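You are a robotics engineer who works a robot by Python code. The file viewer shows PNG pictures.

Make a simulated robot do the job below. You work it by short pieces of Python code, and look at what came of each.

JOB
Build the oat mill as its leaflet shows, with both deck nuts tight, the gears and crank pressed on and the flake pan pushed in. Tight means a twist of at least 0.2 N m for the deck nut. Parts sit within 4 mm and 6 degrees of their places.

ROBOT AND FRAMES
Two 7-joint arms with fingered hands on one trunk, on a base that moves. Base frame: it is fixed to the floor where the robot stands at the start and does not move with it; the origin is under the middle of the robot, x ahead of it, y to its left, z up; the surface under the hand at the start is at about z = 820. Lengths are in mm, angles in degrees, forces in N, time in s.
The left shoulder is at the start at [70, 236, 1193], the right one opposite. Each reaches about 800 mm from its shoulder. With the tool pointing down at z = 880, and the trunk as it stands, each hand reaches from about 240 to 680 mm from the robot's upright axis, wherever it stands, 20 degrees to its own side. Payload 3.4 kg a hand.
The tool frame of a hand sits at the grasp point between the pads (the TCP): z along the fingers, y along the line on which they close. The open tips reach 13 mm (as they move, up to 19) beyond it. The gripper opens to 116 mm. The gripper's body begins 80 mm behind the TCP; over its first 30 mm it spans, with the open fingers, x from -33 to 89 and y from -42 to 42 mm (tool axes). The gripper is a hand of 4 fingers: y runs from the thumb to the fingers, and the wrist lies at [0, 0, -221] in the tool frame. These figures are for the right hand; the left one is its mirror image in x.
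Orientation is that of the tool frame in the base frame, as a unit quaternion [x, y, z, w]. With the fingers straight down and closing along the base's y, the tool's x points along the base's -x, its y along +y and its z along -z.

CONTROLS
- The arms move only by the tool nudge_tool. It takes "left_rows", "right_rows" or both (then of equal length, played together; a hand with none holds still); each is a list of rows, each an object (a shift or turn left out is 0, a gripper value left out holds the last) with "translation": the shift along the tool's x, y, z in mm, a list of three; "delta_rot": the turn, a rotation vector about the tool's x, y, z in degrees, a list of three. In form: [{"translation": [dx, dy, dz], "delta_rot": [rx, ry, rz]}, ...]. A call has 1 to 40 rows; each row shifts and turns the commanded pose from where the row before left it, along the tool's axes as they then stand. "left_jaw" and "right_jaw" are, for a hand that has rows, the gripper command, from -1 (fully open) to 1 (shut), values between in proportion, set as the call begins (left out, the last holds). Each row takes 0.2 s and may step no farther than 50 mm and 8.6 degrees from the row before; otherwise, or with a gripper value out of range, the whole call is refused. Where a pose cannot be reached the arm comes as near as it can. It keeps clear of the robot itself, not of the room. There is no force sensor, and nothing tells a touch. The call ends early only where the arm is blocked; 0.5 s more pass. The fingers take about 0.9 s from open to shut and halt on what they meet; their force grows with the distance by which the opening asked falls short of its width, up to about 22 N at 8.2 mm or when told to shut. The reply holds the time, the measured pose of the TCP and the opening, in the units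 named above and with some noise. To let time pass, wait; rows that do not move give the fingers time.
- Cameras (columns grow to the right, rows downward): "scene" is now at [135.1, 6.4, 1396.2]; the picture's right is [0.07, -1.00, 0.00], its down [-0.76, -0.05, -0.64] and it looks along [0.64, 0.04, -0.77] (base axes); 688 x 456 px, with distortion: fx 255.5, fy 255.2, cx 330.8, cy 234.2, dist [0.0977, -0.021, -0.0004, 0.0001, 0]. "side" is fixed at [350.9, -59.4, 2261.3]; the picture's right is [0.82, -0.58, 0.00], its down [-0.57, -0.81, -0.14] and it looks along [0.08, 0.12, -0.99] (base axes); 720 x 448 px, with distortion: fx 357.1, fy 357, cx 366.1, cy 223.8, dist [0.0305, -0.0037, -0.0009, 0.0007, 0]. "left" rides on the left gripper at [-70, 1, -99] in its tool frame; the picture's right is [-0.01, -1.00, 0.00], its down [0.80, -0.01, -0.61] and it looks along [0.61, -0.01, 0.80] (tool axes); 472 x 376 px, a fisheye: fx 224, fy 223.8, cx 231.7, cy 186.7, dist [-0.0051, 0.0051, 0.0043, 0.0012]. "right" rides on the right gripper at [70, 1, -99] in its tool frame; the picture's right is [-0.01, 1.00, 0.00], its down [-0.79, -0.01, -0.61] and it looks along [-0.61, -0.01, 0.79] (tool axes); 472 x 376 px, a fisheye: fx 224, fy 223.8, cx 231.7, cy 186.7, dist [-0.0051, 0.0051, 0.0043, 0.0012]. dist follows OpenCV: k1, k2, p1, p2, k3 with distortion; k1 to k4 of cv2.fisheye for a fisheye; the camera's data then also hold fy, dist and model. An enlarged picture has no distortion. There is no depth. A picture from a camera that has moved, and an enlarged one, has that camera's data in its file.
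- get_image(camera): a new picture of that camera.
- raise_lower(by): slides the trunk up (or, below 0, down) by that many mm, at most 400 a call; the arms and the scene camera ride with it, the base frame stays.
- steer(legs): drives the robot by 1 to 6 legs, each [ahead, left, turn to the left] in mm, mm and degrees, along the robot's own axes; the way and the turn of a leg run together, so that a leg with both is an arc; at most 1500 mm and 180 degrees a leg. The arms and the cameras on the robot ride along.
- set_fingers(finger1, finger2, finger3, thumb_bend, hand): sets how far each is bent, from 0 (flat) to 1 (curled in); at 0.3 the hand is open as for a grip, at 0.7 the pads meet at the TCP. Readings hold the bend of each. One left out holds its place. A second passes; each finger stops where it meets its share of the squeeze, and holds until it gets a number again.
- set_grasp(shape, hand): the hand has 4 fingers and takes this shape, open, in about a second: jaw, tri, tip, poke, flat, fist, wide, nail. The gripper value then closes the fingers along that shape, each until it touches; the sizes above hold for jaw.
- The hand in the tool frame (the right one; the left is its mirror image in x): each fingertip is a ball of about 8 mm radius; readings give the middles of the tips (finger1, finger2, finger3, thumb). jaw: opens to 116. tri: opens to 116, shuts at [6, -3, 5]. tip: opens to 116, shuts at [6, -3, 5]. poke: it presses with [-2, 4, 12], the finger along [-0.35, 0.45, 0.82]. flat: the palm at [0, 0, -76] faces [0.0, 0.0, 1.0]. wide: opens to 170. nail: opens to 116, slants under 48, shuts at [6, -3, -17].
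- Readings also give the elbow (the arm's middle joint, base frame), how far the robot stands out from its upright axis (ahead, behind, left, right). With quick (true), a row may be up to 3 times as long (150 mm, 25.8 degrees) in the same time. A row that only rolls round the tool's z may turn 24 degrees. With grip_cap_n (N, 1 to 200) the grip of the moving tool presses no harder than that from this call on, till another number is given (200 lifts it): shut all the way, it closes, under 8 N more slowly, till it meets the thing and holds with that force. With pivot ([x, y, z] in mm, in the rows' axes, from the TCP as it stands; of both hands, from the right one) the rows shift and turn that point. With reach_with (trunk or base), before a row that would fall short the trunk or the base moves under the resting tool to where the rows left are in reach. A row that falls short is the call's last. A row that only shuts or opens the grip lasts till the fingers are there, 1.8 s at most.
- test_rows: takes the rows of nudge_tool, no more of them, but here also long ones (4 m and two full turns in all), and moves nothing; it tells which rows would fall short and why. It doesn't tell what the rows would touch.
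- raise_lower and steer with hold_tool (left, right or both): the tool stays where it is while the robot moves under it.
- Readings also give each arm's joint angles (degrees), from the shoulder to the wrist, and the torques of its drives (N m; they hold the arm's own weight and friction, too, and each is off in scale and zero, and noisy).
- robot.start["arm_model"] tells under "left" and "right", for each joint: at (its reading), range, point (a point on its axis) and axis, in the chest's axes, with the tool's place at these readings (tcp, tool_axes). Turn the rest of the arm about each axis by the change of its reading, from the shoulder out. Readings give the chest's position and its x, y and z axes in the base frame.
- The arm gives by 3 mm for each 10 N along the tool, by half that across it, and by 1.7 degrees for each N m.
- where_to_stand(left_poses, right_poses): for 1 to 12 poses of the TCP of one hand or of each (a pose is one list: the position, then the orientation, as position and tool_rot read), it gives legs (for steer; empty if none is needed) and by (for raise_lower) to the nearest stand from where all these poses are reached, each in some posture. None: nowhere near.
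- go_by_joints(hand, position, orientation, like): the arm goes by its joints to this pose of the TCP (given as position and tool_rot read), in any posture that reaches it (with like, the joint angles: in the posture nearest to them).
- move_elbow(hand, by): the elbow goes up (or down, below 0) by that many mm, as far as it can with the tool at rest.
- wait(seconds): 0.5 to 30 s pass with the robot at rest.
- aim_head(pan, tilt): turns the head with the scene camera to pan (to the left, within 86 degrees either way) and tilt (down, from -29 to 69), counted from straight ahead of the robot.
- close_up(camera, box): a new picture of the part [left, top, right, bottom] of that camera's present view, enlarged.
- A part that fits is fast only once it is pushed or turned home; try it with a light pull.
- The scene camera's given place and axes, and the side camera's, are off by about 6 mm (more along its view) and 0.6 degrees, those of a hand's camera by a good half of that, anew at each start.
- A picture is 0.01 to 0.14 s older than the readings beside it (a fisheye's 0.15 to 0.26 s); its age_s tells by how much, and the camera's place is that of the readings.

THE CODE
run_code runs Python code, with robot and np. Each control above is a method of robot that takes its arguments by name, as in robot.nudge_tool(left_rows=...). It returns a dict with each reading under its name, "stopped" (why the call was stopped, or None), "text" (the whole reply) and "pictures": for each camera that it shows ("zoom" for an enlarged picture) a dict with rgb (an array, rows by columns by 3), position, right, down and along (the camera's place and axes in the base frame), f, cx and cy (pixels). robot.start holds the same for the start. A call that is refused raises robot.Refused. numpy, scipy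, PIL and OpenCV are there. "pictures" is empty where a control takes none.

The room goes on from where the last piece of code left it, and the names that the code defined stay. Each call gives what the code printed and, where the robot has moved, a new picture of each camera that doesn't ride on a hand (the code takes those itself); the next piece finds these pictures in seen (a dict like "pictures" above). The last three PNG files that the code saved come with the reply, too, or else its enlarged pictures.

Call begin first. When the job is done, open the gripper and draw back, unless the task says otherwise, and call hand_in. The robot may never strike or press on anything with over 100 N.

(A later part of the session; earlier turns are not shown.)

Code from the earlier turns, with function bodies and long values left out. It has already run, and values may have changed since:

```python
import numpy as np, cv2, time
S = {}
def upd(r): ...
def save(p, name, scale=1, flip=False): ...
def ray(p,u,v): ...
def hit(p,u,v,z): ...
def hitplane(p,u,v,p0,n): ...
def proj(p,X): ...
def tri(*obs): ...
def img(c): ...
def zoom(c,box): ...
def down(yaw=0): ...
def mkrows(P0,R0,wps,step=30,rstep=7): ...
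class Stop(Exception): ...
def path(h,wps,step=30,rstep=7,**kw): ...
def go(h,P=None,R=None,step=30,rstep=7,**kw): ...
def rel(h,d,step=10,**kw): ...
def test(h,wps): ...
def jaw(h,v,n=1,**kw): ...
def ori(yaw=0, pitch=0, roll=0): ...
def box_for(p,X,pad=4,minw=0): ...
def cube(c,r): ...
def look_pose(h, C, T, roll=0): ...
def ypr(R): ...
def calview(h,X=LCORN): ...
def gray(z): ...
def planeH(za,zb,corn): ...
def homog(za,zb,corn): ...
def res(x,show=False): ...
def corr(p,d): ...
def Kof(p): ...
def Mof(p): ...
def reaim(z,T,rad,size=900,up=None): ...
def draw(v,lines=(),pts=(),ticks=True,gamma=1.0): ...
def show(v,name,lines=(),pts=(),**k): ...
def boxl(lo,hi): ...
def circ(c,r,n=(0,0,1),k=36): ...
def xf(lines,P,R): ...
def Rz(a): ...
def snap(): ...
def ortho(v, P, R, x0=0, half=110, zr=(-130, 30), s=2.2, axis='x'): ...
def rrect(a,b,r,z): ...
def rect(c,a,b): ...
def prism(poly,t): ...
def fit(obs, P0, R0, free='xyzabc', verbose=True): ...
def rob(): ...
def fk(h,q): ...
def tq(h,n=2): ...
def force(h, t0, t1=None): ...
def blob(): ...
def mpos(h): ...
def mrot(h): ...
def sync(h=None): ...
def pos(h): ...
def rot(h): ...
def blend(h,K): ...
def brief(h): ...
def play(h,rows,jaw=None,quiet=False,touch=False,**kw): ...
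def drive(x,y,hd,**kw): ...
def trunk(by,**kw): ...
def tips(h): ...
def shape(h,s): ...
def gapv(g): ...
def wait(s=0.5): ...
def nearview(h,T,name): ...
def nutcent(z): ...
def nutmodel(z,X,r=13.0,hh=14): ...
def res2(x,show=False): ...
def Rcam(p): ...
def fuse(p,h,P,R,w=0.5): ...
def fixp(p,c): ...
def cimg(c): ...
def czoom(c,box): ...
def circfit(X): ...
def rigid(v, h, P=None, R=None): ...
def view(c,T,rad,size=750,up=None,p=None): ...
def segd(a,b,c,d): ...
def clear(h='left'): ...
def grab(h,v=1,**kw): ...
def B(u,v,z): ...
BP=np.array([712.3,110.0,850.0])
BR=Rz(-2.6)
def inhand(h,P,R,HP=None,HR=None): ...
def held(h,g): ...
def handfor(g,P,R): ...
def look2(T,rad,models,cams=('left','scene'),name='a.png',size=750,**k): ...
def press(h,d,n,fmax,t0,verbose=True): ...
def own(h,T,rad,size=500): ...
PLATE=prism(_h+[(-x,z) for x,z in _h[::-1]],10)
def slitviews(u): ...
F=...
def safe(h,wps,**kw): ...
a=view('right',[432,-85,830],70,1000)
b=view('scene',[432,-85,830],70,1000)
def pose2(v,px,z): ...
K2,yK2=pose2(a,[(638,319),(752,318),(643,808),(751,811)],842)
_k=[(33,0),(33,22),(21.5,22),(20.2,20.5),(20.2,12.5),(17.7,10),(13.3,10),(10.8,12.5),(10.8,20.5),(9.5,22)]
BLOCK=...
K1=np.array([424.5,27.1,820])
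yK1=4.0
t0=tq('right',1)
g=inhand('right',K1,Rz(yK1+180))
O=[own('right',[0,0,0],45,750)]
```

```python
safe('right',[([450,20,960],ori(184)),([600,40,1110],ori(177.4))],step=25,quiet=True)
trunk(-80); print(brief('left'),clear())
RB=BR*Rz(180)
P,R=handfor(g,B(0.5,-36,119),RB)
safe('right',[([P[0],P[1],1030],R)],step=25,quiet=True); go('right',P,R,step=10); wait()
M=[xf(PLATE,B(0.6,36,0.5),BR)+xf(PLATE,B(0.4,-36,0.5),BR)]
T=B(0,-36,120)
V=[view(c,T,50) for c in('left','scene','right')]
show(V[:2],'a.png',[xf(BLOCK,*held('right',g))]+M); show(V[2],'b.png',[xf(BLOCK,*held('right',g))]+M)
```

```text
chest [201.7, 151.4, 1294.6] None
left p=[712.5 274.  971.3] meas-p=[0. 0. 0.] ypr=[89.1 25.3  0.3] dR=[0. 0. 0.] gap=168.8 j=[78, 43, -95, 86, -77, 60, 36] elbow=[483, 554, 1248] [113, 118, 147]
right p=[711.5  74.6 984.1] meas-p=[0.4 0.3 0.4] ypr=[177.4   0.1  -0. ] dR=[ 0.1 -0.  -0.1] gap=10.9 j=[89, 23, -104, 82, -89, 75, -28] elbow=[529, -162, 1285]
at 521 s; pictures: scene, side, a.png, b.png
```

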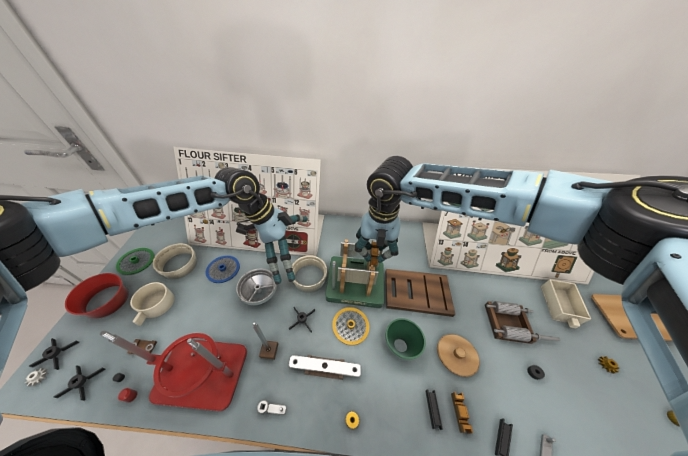

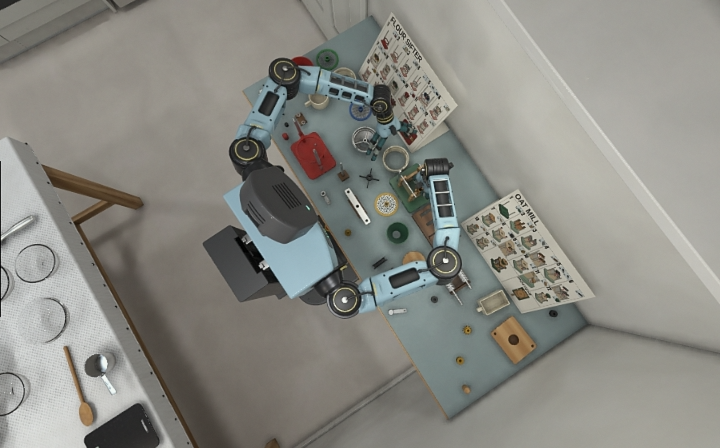

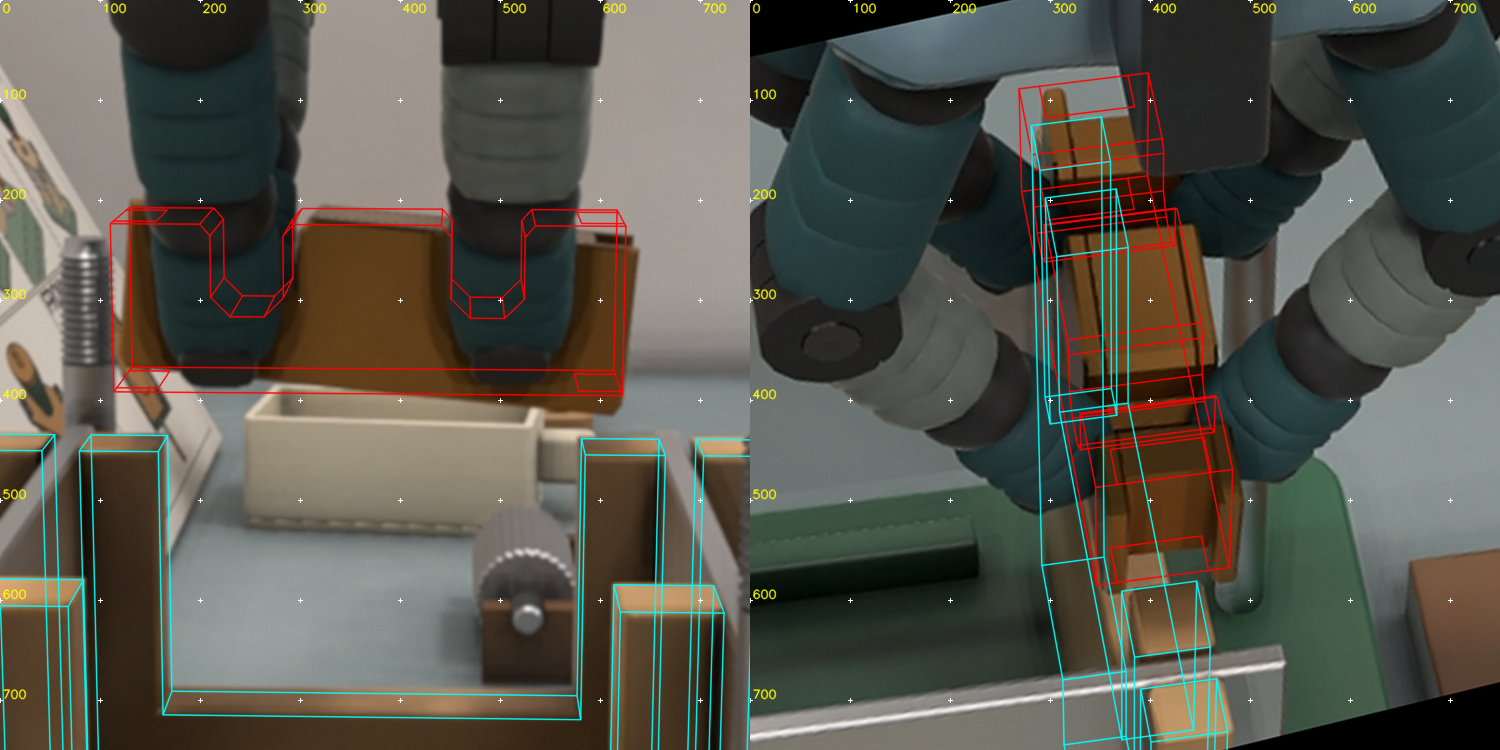

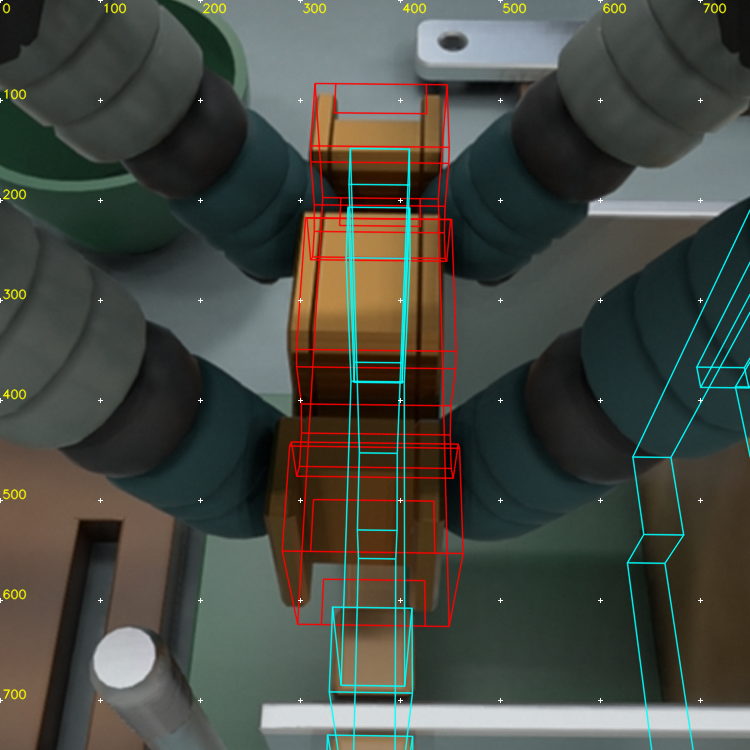

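```python
obs=[(V[0],(123,367),(33,8.75,0)),(V[0],(619,413),(-33,8.75,0)),(V[0],(637,250),(-33,8.75,22)),(V[0],(130,206),(33,8.75,22)),
(V[1],(299,86),(33,7.3,22)),(V[1],(362,588),(-33,7.3,0)),(V[1],(472,576),(-33,-7.3,0)),
(V[2],(325,96),(-33,-7.3,22)),(V[2],(433,96),(-33,7.3,22)),(V[2],(297,604),(33,-7.3,0)),(V[2],(427,609),(33,7.3,0))]
Pq,Rq=fit(obs,B(0,-36,119),BR); g=inhand('right',Pq,Rq); print(BR.inv().apply(Pq-BP))
P,R=handfor(g,B(0.4,-36.2,114.5),BR); go('right',P+[0,0,4],R,step=3,rstep=2,touch=True,quiet=True); go('right',P,R,step=3,touch=True); wait()
V=[view(c,T-[0,0,4],50) for c in('left','scene','right')]
show(V[:2],'a.png',[xf(BLOCK,*held('right',g))]+M); show(V[2],'b.png',[xf(BLOCK,*held('right',g))]+M)
```

```text
fit [711.1  73.2 969.2] [-3.6 -4.9  0.2] res [0.9 0.5 0.4 0.7 0.7 1.  0.8 0.9 0.7 1.  0.9]
[  0.5 -36.8 119.2]
right p=[712.7  75.2 979.3] meas-p=[ 0.8 -1.2  1.2] ypr=[178.5  -4.9   0.1] dR=[ 0.3 -0.1  0. ] gap=10.9 j=[87, 20, -103, 75, -85, 78, -34] elbow=[533, -152, 1277]
at 524 s; pictures: scene, side, a.png, b.png
```

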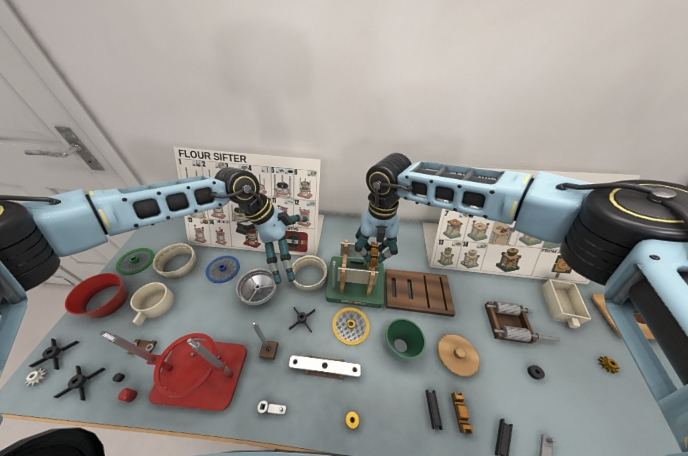

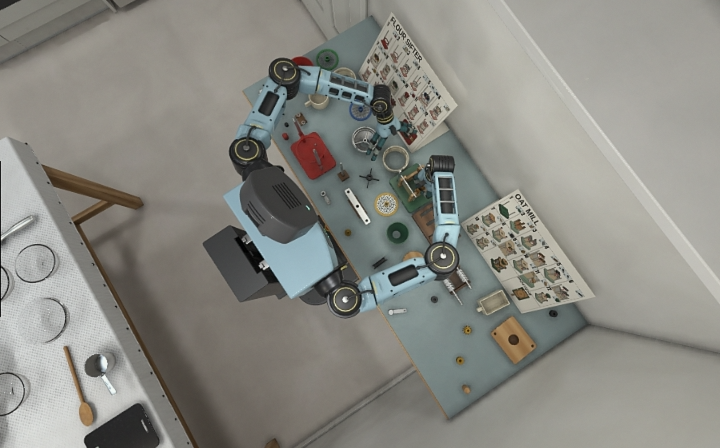

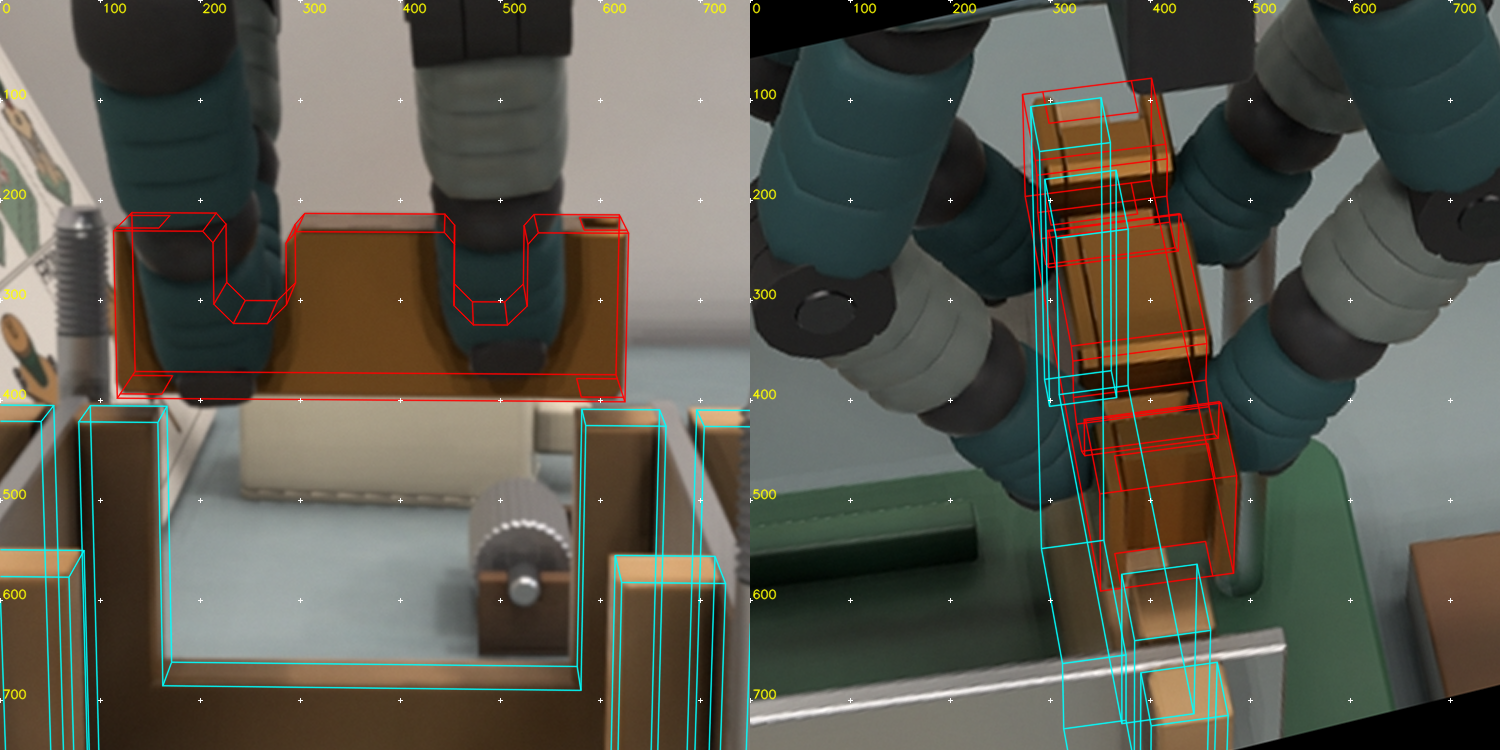

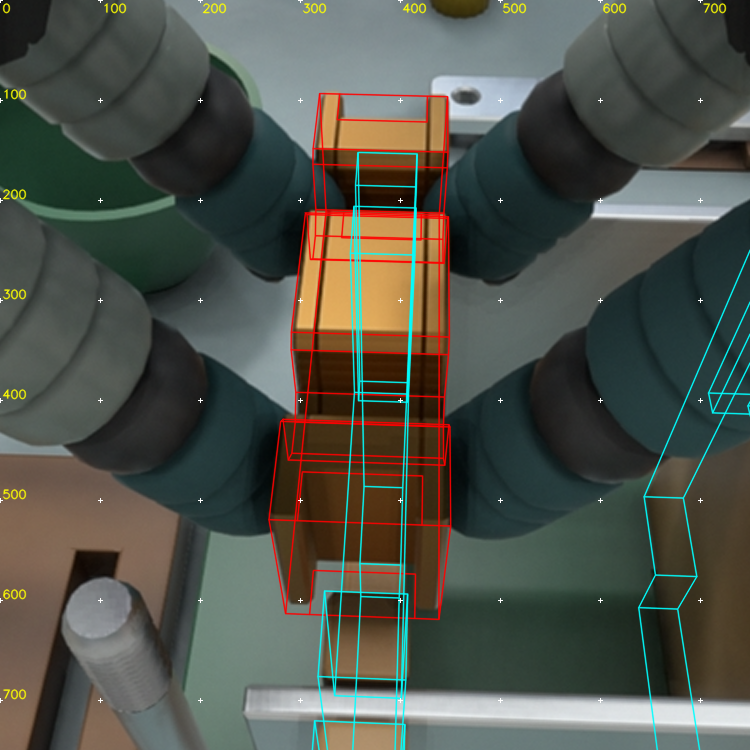

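```python
t0=tq('right',1)
r_=press('right',[0.1,0,-3],3,3.5,t0)
if not r_: r_=press('right',[0,0,-5],5,3.5,t0)
if not r_: r_=press('right',[0,0,-2.5],5,4.5,t0)
V=look2(B(0,-36,90),55,[xf(BLOCK,B(0.4,-36,74),BR)])
```

```text
[712.8  75.2 976.3] [ 0.8 -1.4  0.3] [ 0.3  0.1 -0.1] 0.06 10.9
[712.9  75.2 973.3] [ 0.8 -0.4  0.2] [ 0.4  0.  -0.1] 0.07 10.1
[713.   75.2 970.3] [ 0.4 -2.1  0.4] [ 1.  -0.1 -0.4] 0.06 10.0
[713.   75.2 965.3] [0.6 0.2 0.6] [ 0.3  0.1 -0.4] 0.04 10.2
[713.   75.2 960.3] [ 0.2 -0.8 -0.9] [ 0.4  0.  -1.3] 0.11 10.2
[713.   75.2 955.3] [ 0.1 -1.4  1.1] [ 0.3 -0.  -1.1] 0.04 10.2
[713.   75.2 950.3] [1.2 0.2 0.1] [ 0.2 -0.  -1.7] 0.01 10.2
[713.   75.2 945.3] [ 1.7 -0.5  0.7] [ 0.2 -0.2 -1.2] 0.07 10.2
[713.   75.2 942.8] [ 0.2 -0.6  0.3] [ 0.4  0.2 -0.8] 0.08 10.2
[713.   75.2 940.3] [-0.  -0.6  1.2] [-0.3 -0.2  0.3] 0.02 10.2
[713.   75.2 937.8] [ 0.4 -0.2  3.3] [ 0.   0.1 -3.5] 0.0 10.3
[713.   75.2 935.3] [ 0.1 -0.6  4.5] [-0.1  0.4 -9.3] 0.0 10.3
at 532 s; pictures: scene, side, a.png
```

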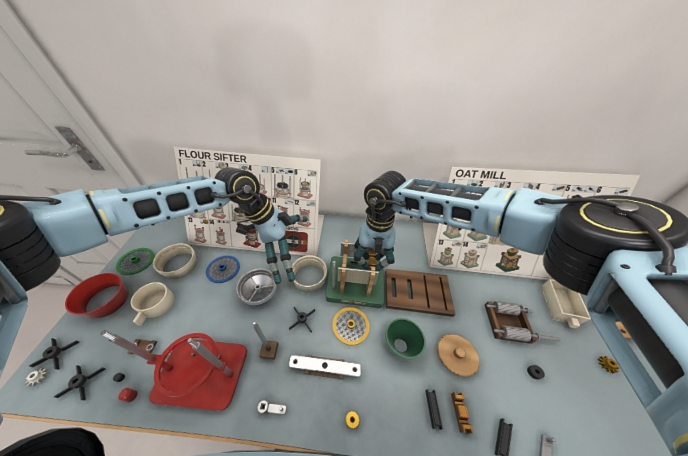

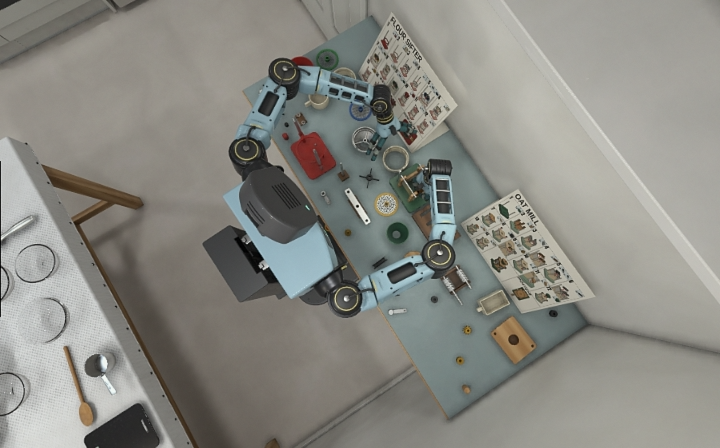

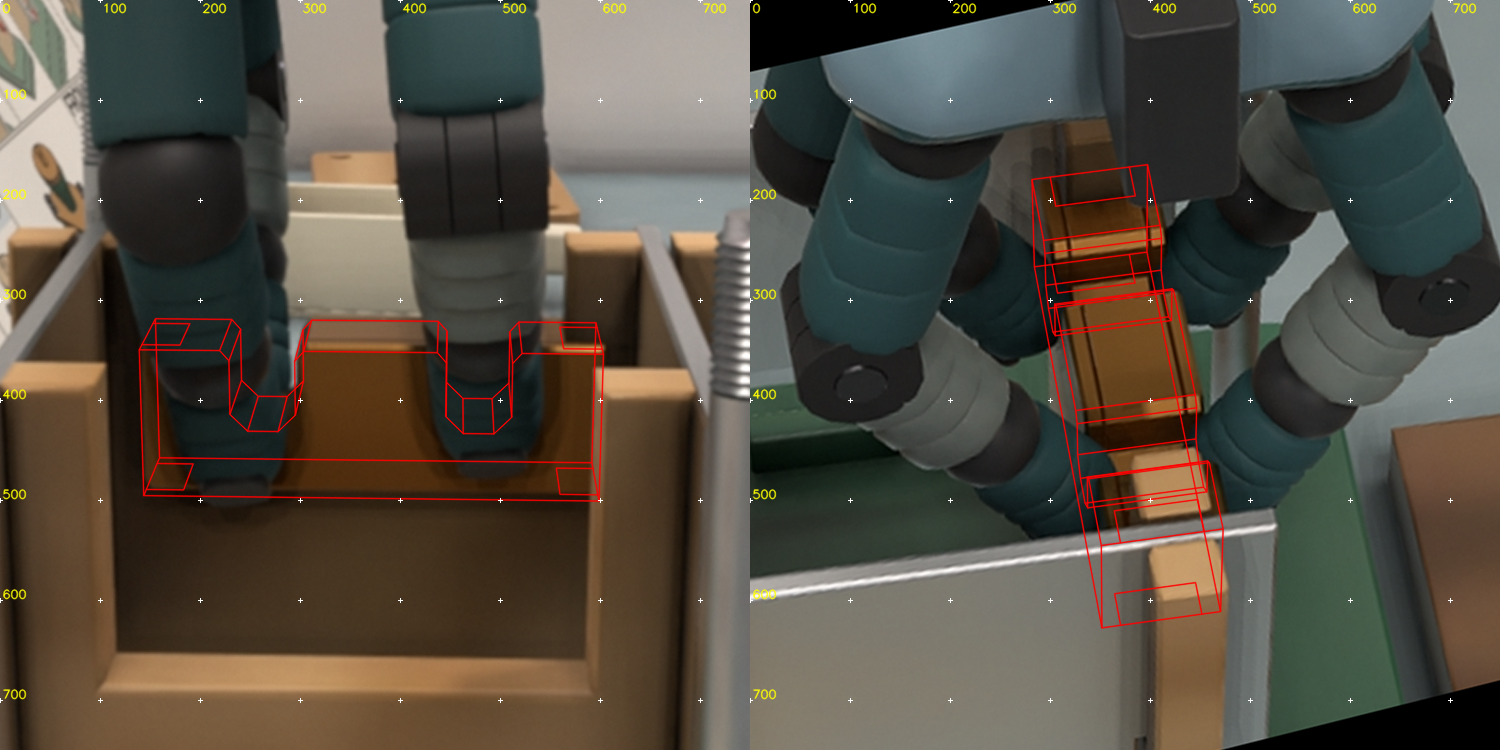

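```python
rel('right',[0,0,3.5],touch=True,quiet=True)
jaw('right',gapv(32),touch=True,quiet=True)
go('right',pos('right')+[0,0,45],step=10,quiet=True)
safe('right',[(pos('right')+[0,0,45],None),([600,0,1020],ori(181))],quiet=True)
trunk(80)
K2=np.array([425.0,-113.2,820])
safe('right',[([470,-100,980],ori(181)),([425,-113.2,880],ori(181.1))],jaw=gapv(36)); wait()
V=look2(K2+[0,0,11],50,[xf(BLOCK,K2,Rz(1.1))],cams=('right','side'))
```

```text
chest [203.0, 152.4, 1379.8] None
right p=[ 426.9 -113.9  880.2] meas-p=[ 0.5 -0.2  0. ] ypr=[-179.     0.1    0. ] dR=[ 0. -0. -0.] gap=35.6 j=[60, 69, -124, 125, -144, 52, -12] elbow=[364, -331, 1311]
at 542 s; pictures: scene, side, a.png
```

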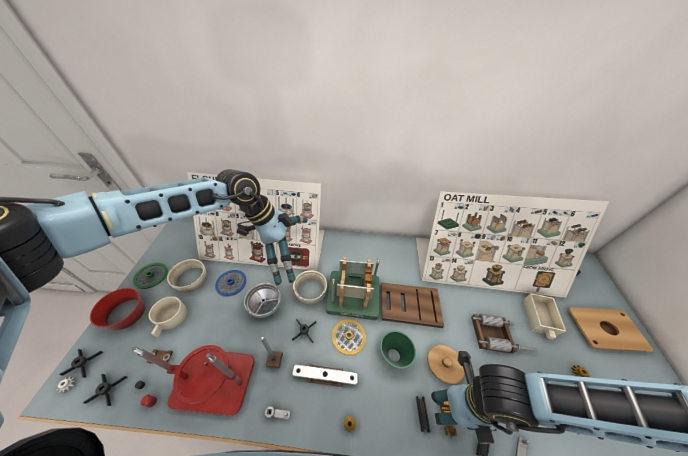

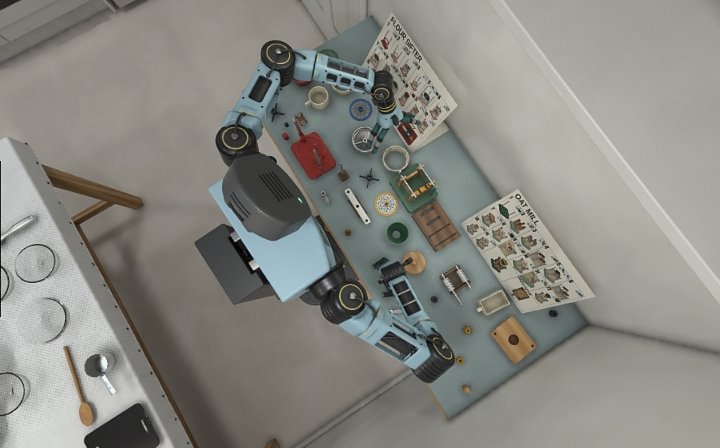

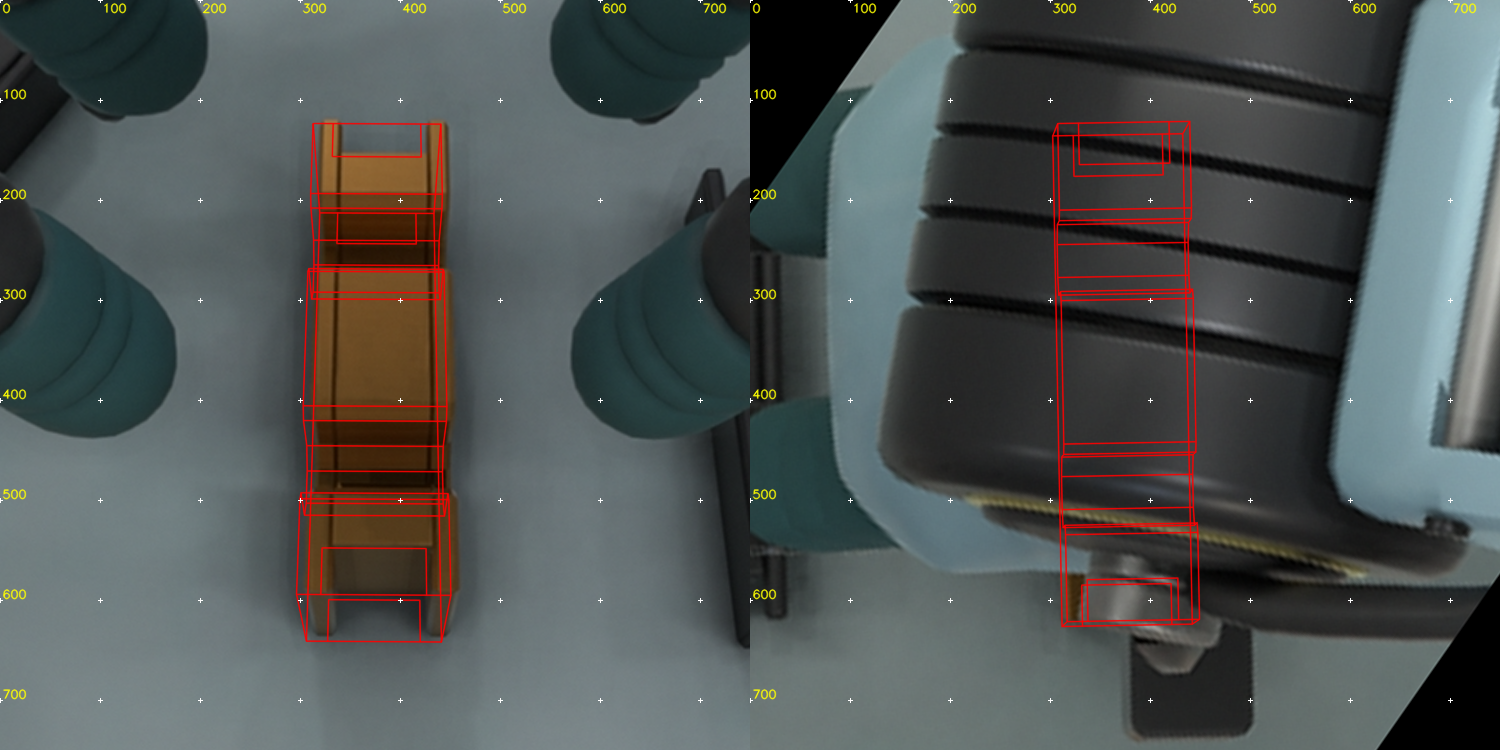

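```python
K2+=[0,0.5,0]
go('right',[424.9,-112.6,845],ori(181.1),step=10,quiet=True); t0=tq('right',1)
go('right',[424.9,-112.6,834.5],ori(181.1),step=4); print(force('right',t0))
grab('right',grip_cap_n=10); g=inhand('right',K2,Rz(1.1))
rel('right',[0,0,30],step=6,quiet=True)
safe('right',[([470,-100,980],ori(181)),([600,40,1110],ori(177.4))],step=25,quiet=True)
trunk(-80)
P,R=handfor(g,B(0.5,36,120),BR)
safe('right',[([P[0],P[1],1030],R)],step=25,quiet=True); go('right',P,R,step=10); wait()
T=B(0,36,120)
V=[view(c,T,50) for c in('left','scene','right')]
show(V[:2],'a.png',[xf(BLOCK,*held('right',g))]+M); show(V[2],'b.png',[xf(BLOCK,*held('right',g))]+M)
```

```text
right p=[ 425.1 -112.8  834.4] meas-p=[ 0.4 -0.4 -0.3] ypr=[-179.    0.    0.] dR=[ 0.  -0.1 -0.1] gap=35.6 j=[54, 62, -123, 115, -148, 47, -8] elbow=[381, -316, 1281]
(array([0.1, 0.4, 1.3]), -0.01)
gap 13.2 [[18.5, 14.9, 3.9], [-19.1, 13.4, 4.1], [-19.2, -14.5, 4.4], [19.0, -13.3, 4.3]] meas-p [ 0.3 -0.5 -0.6]
chest [203.0, 150.5, 1301.3] None
right p=[714.1 146.3 983.9] meas-p=[-0.5  0.6 -0.5] ypr=[177.4  -0.   -0.1] dR=[0.2 0.1 0.1] gap=13.1 j=[82, 10, -96, 70, -95, 80, -26] elbow=[541, -103, 1260]
at 559 s; pictures: scene, side, a.png, b.png
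```

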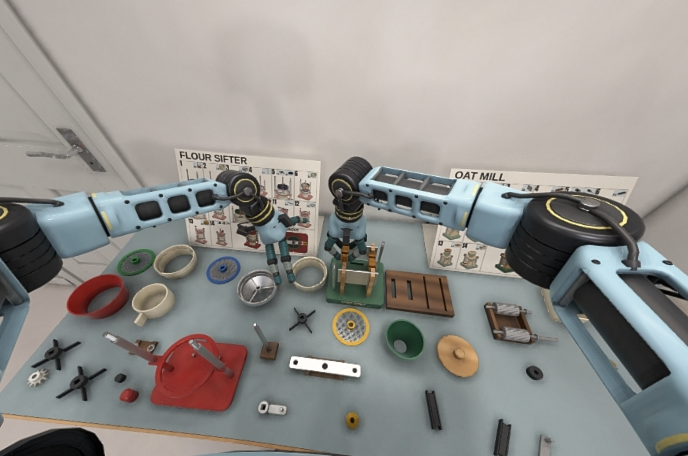

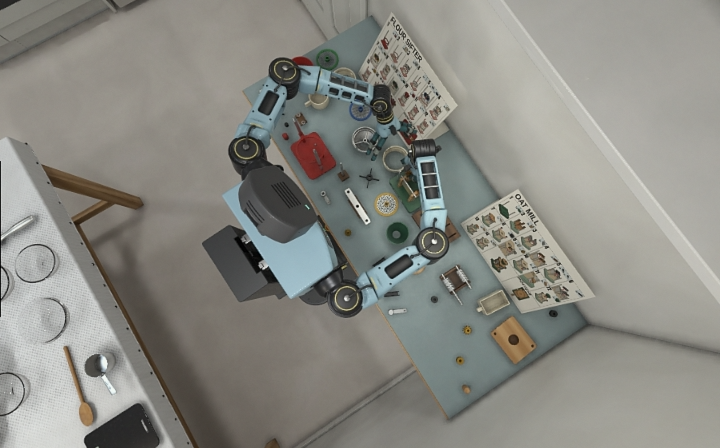

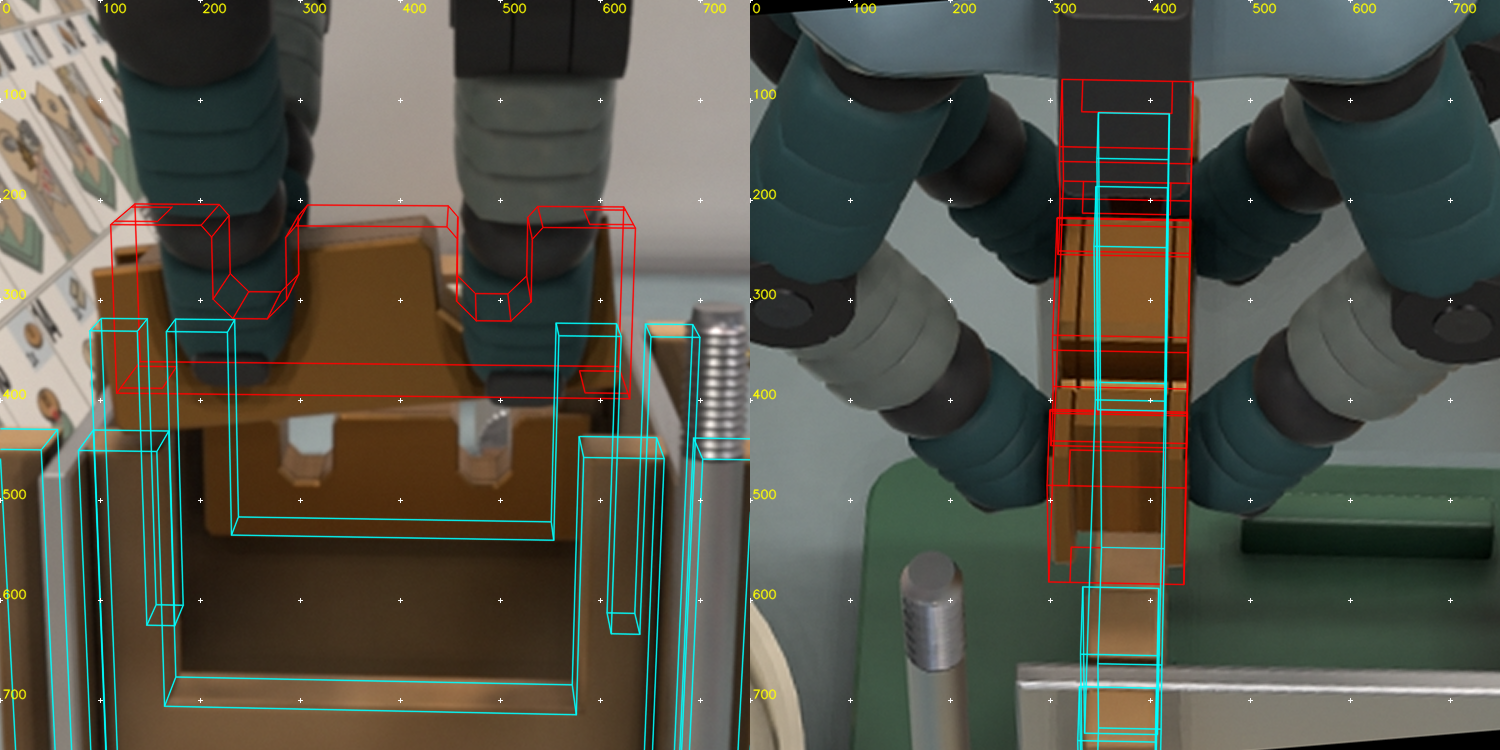

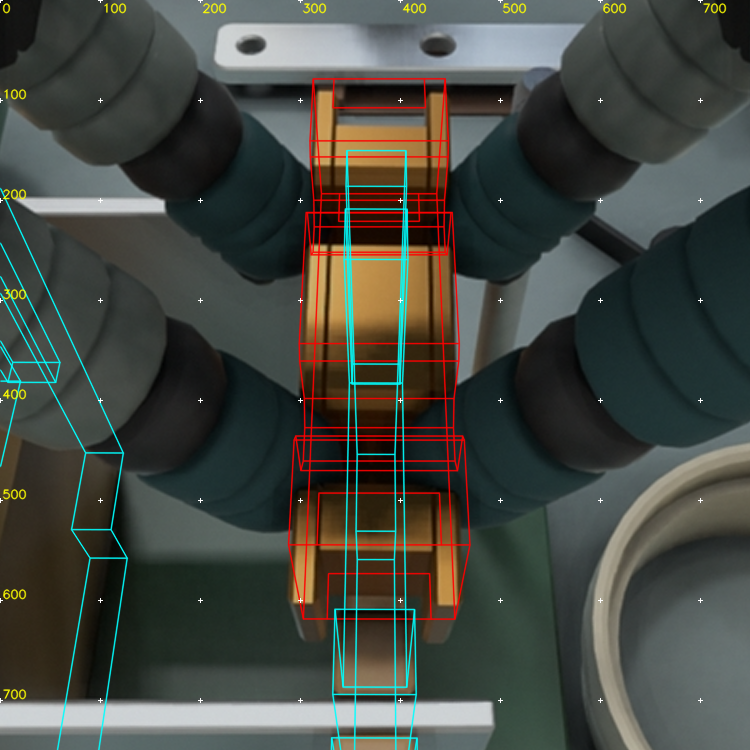

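```python
obs=[(V[0],(93,270),(33,8.75,22)),(V[0],(113,432),(33,8.75,0)),(V[0],(422,238),(-9.5,8.75,22)),(V[0],(622,392),(-33,8.75,0)),
(V[1],(305,563),(-33,7.3,0)),(V[1],(422,565),(-33,-7.3,0)),
(V[2],(329,91),(-33,-7.3,22)),(V[2],(441,92),(-33,7.3,22)),(V[2],(308,601),(33,-7.3,22)),(V[2],(451,603),(33,7.3,22)),(V[2],(317,640),(33,-7.3,0)),(V[2],(440,641),(33,7.3,0))]
Pq,Rq=fit(obs,B(0,36,119),BR); g=inhand('right',Pq,Rq); print(BR.inv().apply(Pq-BP))
P,R=handfor(g,B(0.6,36,114.5),BR); go('right',P+[0,0,4],R,step=3,rstep=2,touch=True,quiet=True); go('right',P,R,step=3,touch=True); wait()
V=[view(c,T-[0,0,4],50) for c in('left','scene','right')]
show(V[:2],'a.png',[xf(BLOCK,*held('right',g))]+M); show(V[2],'b.png',[xf(BLOCK,*held('right',g))]+M)
```

```text
fit [715.1 146.5 967.4] [-3.   6.2 -0.6] res [0.9 0.5 0.5 0.5 0.6 0.7 0.3 0.2 0.5 0.6 0.1 0.2]
[  1.1  36.6 117.4]
right p=[711.8 145.6 980.8] meas-p=[-0.1  0.2 -0.7] ypr=[177.7   6.1  -0.7] dR=[0.1 0.3 0.1] gap=13.1 j=[83, 13, -98, 78, -101, 76, -20] elbow=[538, -120, 1263]
at 562 s; pictures: scene, side, a.png, b.png
```

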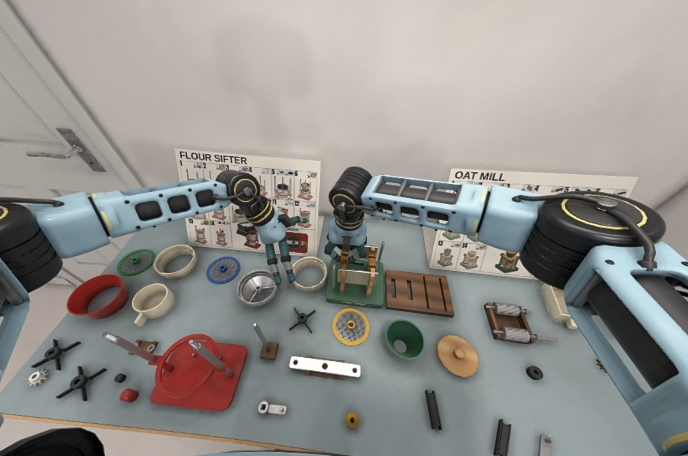

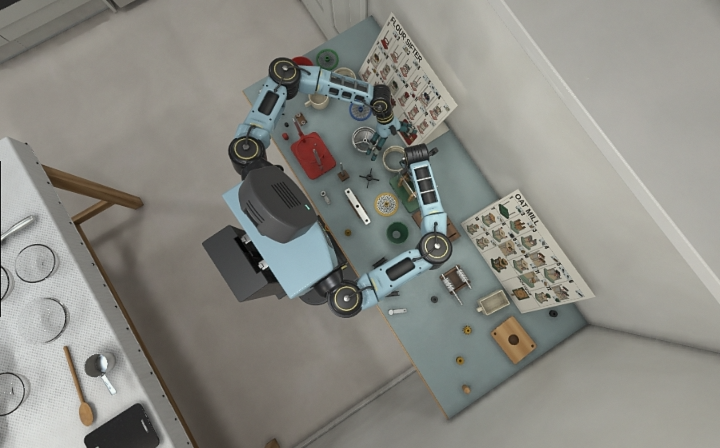

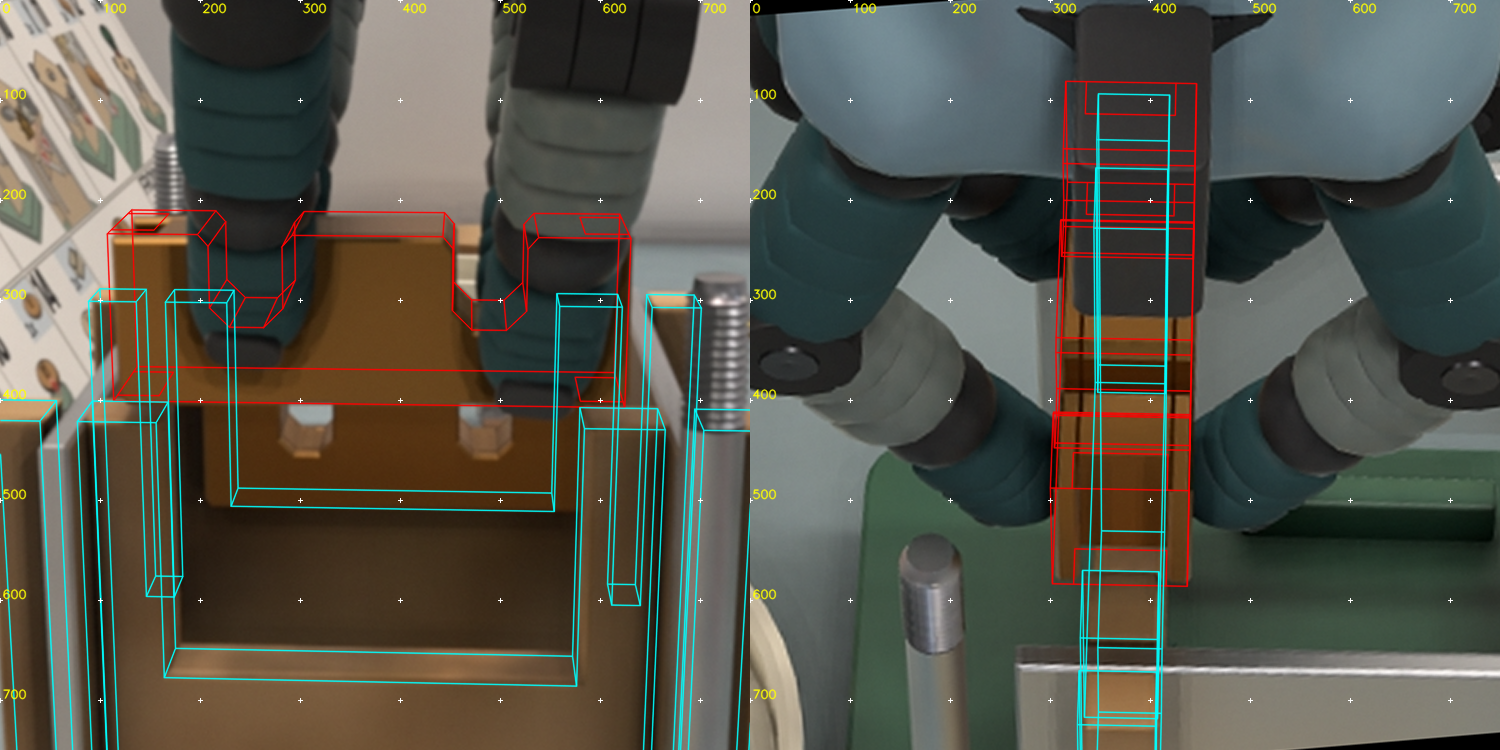

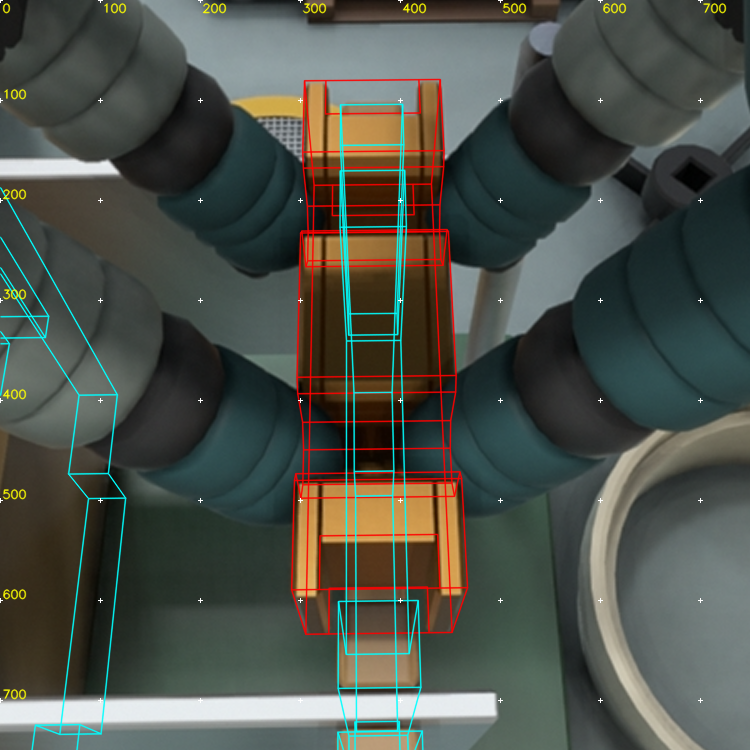

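```python
go('right',pos('right')+[0,-0.3,-1],Rz(0.4)*rot('right'),touch=True,quiet=True); t0=tq('right',1)
r_=press('right',[0,0,-3],3,3.5,t0)
if not r_: r_=press('right',[0,0,-5],5,3.5,t0)
if not r_: r_=press('right',[0,0,-2.5],5,4.5,t0)
V=look2(B(0,36,90),55,[xf(BLOCK,B(0.6,36,74),BR)])
```

```text
[711.8 145.3 976.8] [-0.4 -1.2 -0.2] [ 0.7  0.3 -1.4] -0.05 13.1
[711.8 145.3 973.8] [-0.4 -0.2  0.4] [ 0.3  0.1 -0.3] -0.1 13.1
[711.8 145.3 970.8] [0.4 0.  0.4] [ 1.   0.1 -0.9] -0.07 13.1
[711.8 145.3 965.8] [-0.9 -1.  -0.2] [ 0.   0.2 -0.1] -0.03 13.1
[711.8 145.3 960.8] [ 0.1  0.4 -0.4] [ 0.5  0.4 -0.9] -0.02 13.1
[711.8 145.3 955.8] [-0.1 -1.6 -1.5] [ 0.7  0.2 -1.2] -0.02 13.1
[711.8 145.3 950.8] [ 1.  -1.  -0.5] [ 0.8  0.4 -0.9] -0.08 13.1
[711.8 145.3 945.8] [-0.6 -0.3 -0.5] [ 0.3 -0.  -1.1] 0.01 13.1
[711.8 145.3 943.3] [ 0.3 -0.6 -0.5] [ 0.4  0.2 -1.4] -0.08 13.1
[711.8 145.3 940.8] [-1.3  1.1 -1.3] [ 0.3  0.4 -3.3] -0.12 12.7
[711.8 145.3 938.3] [-1.1  1.   0.9] [ 0.4  0.1 -7.4] -0.08 12.8
at 569 s; pictures: scene, side, a.png
```

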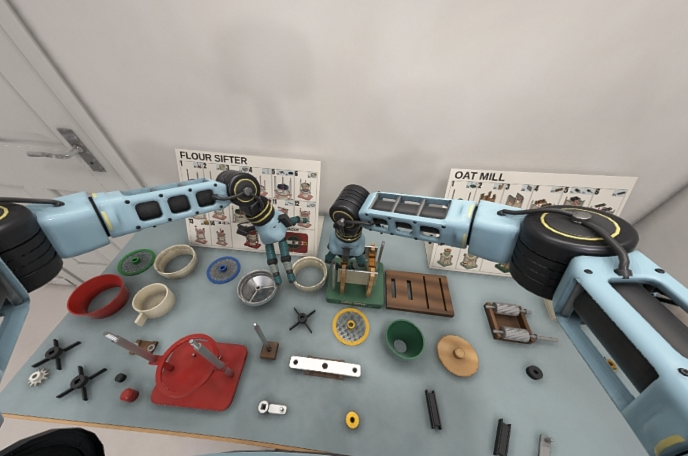

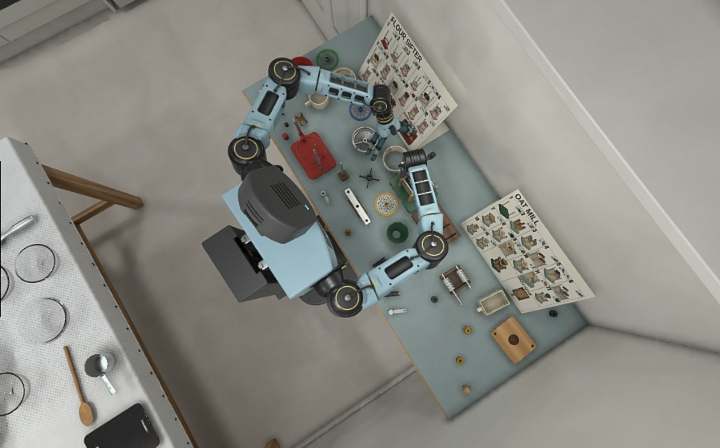

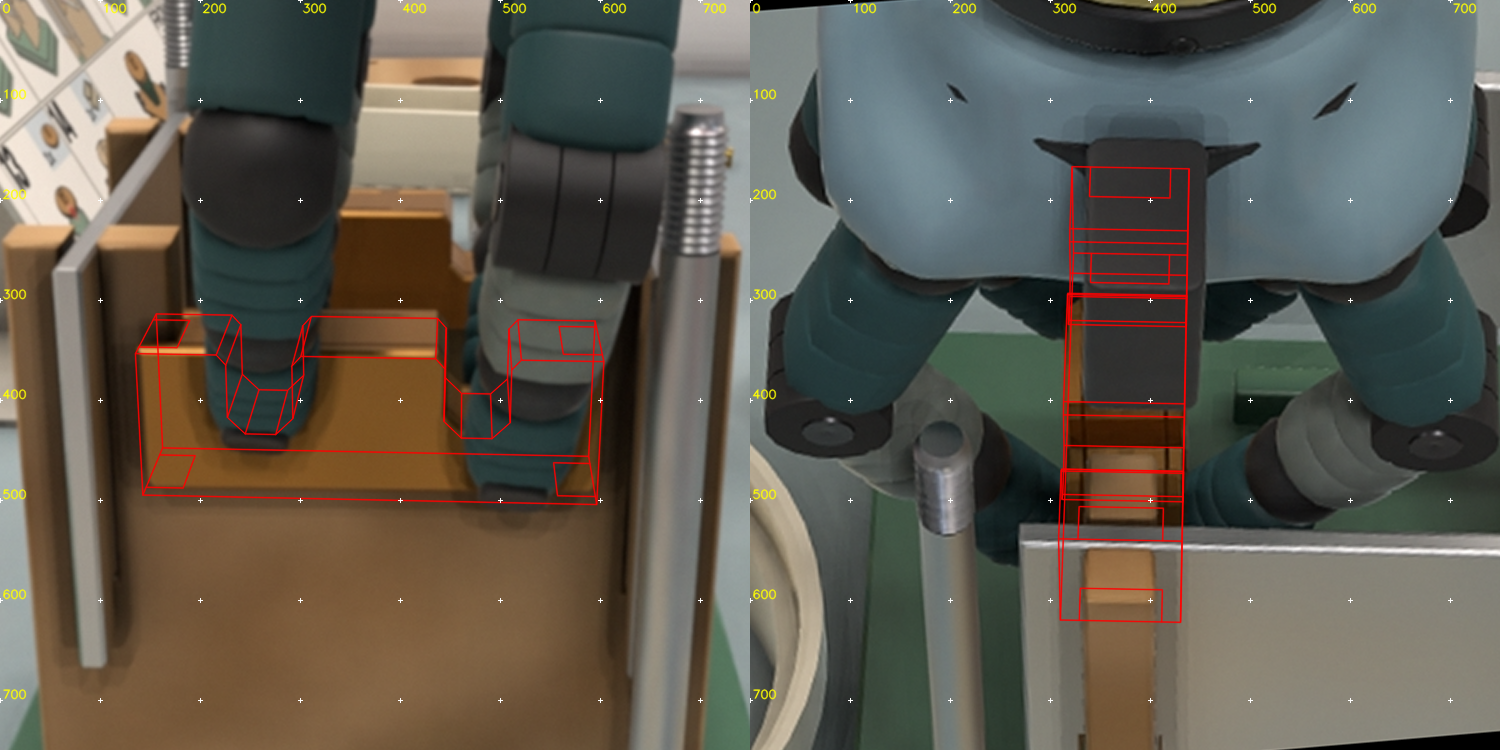

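```python
rel('right',[0,0,2],touch=True,quiet=True)
jaw('right',gapv(32),touch=True,quiet=True)
go('right',pos('right')+[-3,0,45],step=10,quiet=True)
safe('right',[(pos('right')+[0,0,50],None),([680,-100,1040],ori(120)),([630,-290,960],ori(87.5))],jaw=-0.3); wait()
a=view('right',[630,-320,850],85,1000,up=[1,0,0]); b=view('scene',[630,-320,850],85,1000); show(a,'a.png'); show(b,'b.png')
M2=[xf(BLOCK,B(0.6,36,74),BR)+xf(BLOCK,B(0.4,-36,74),BR)]
V=look2(B(0,0,90),65,M2,name='c.png',cams=('scene','side'))
```

```text
right p=[ 629.1 -289.8  960.4] meas-p=[-0.1  0.   0. ] ypr=[87.6  0.2  0.1] dR=[-0.  0.  0.] gap=75.2 j=[75, 79, -95, 96, -95, 71, 20] elbow=[347, -351, 1283]
at 578 s; pictures: scene, side, a.png, b.png, c.png
```

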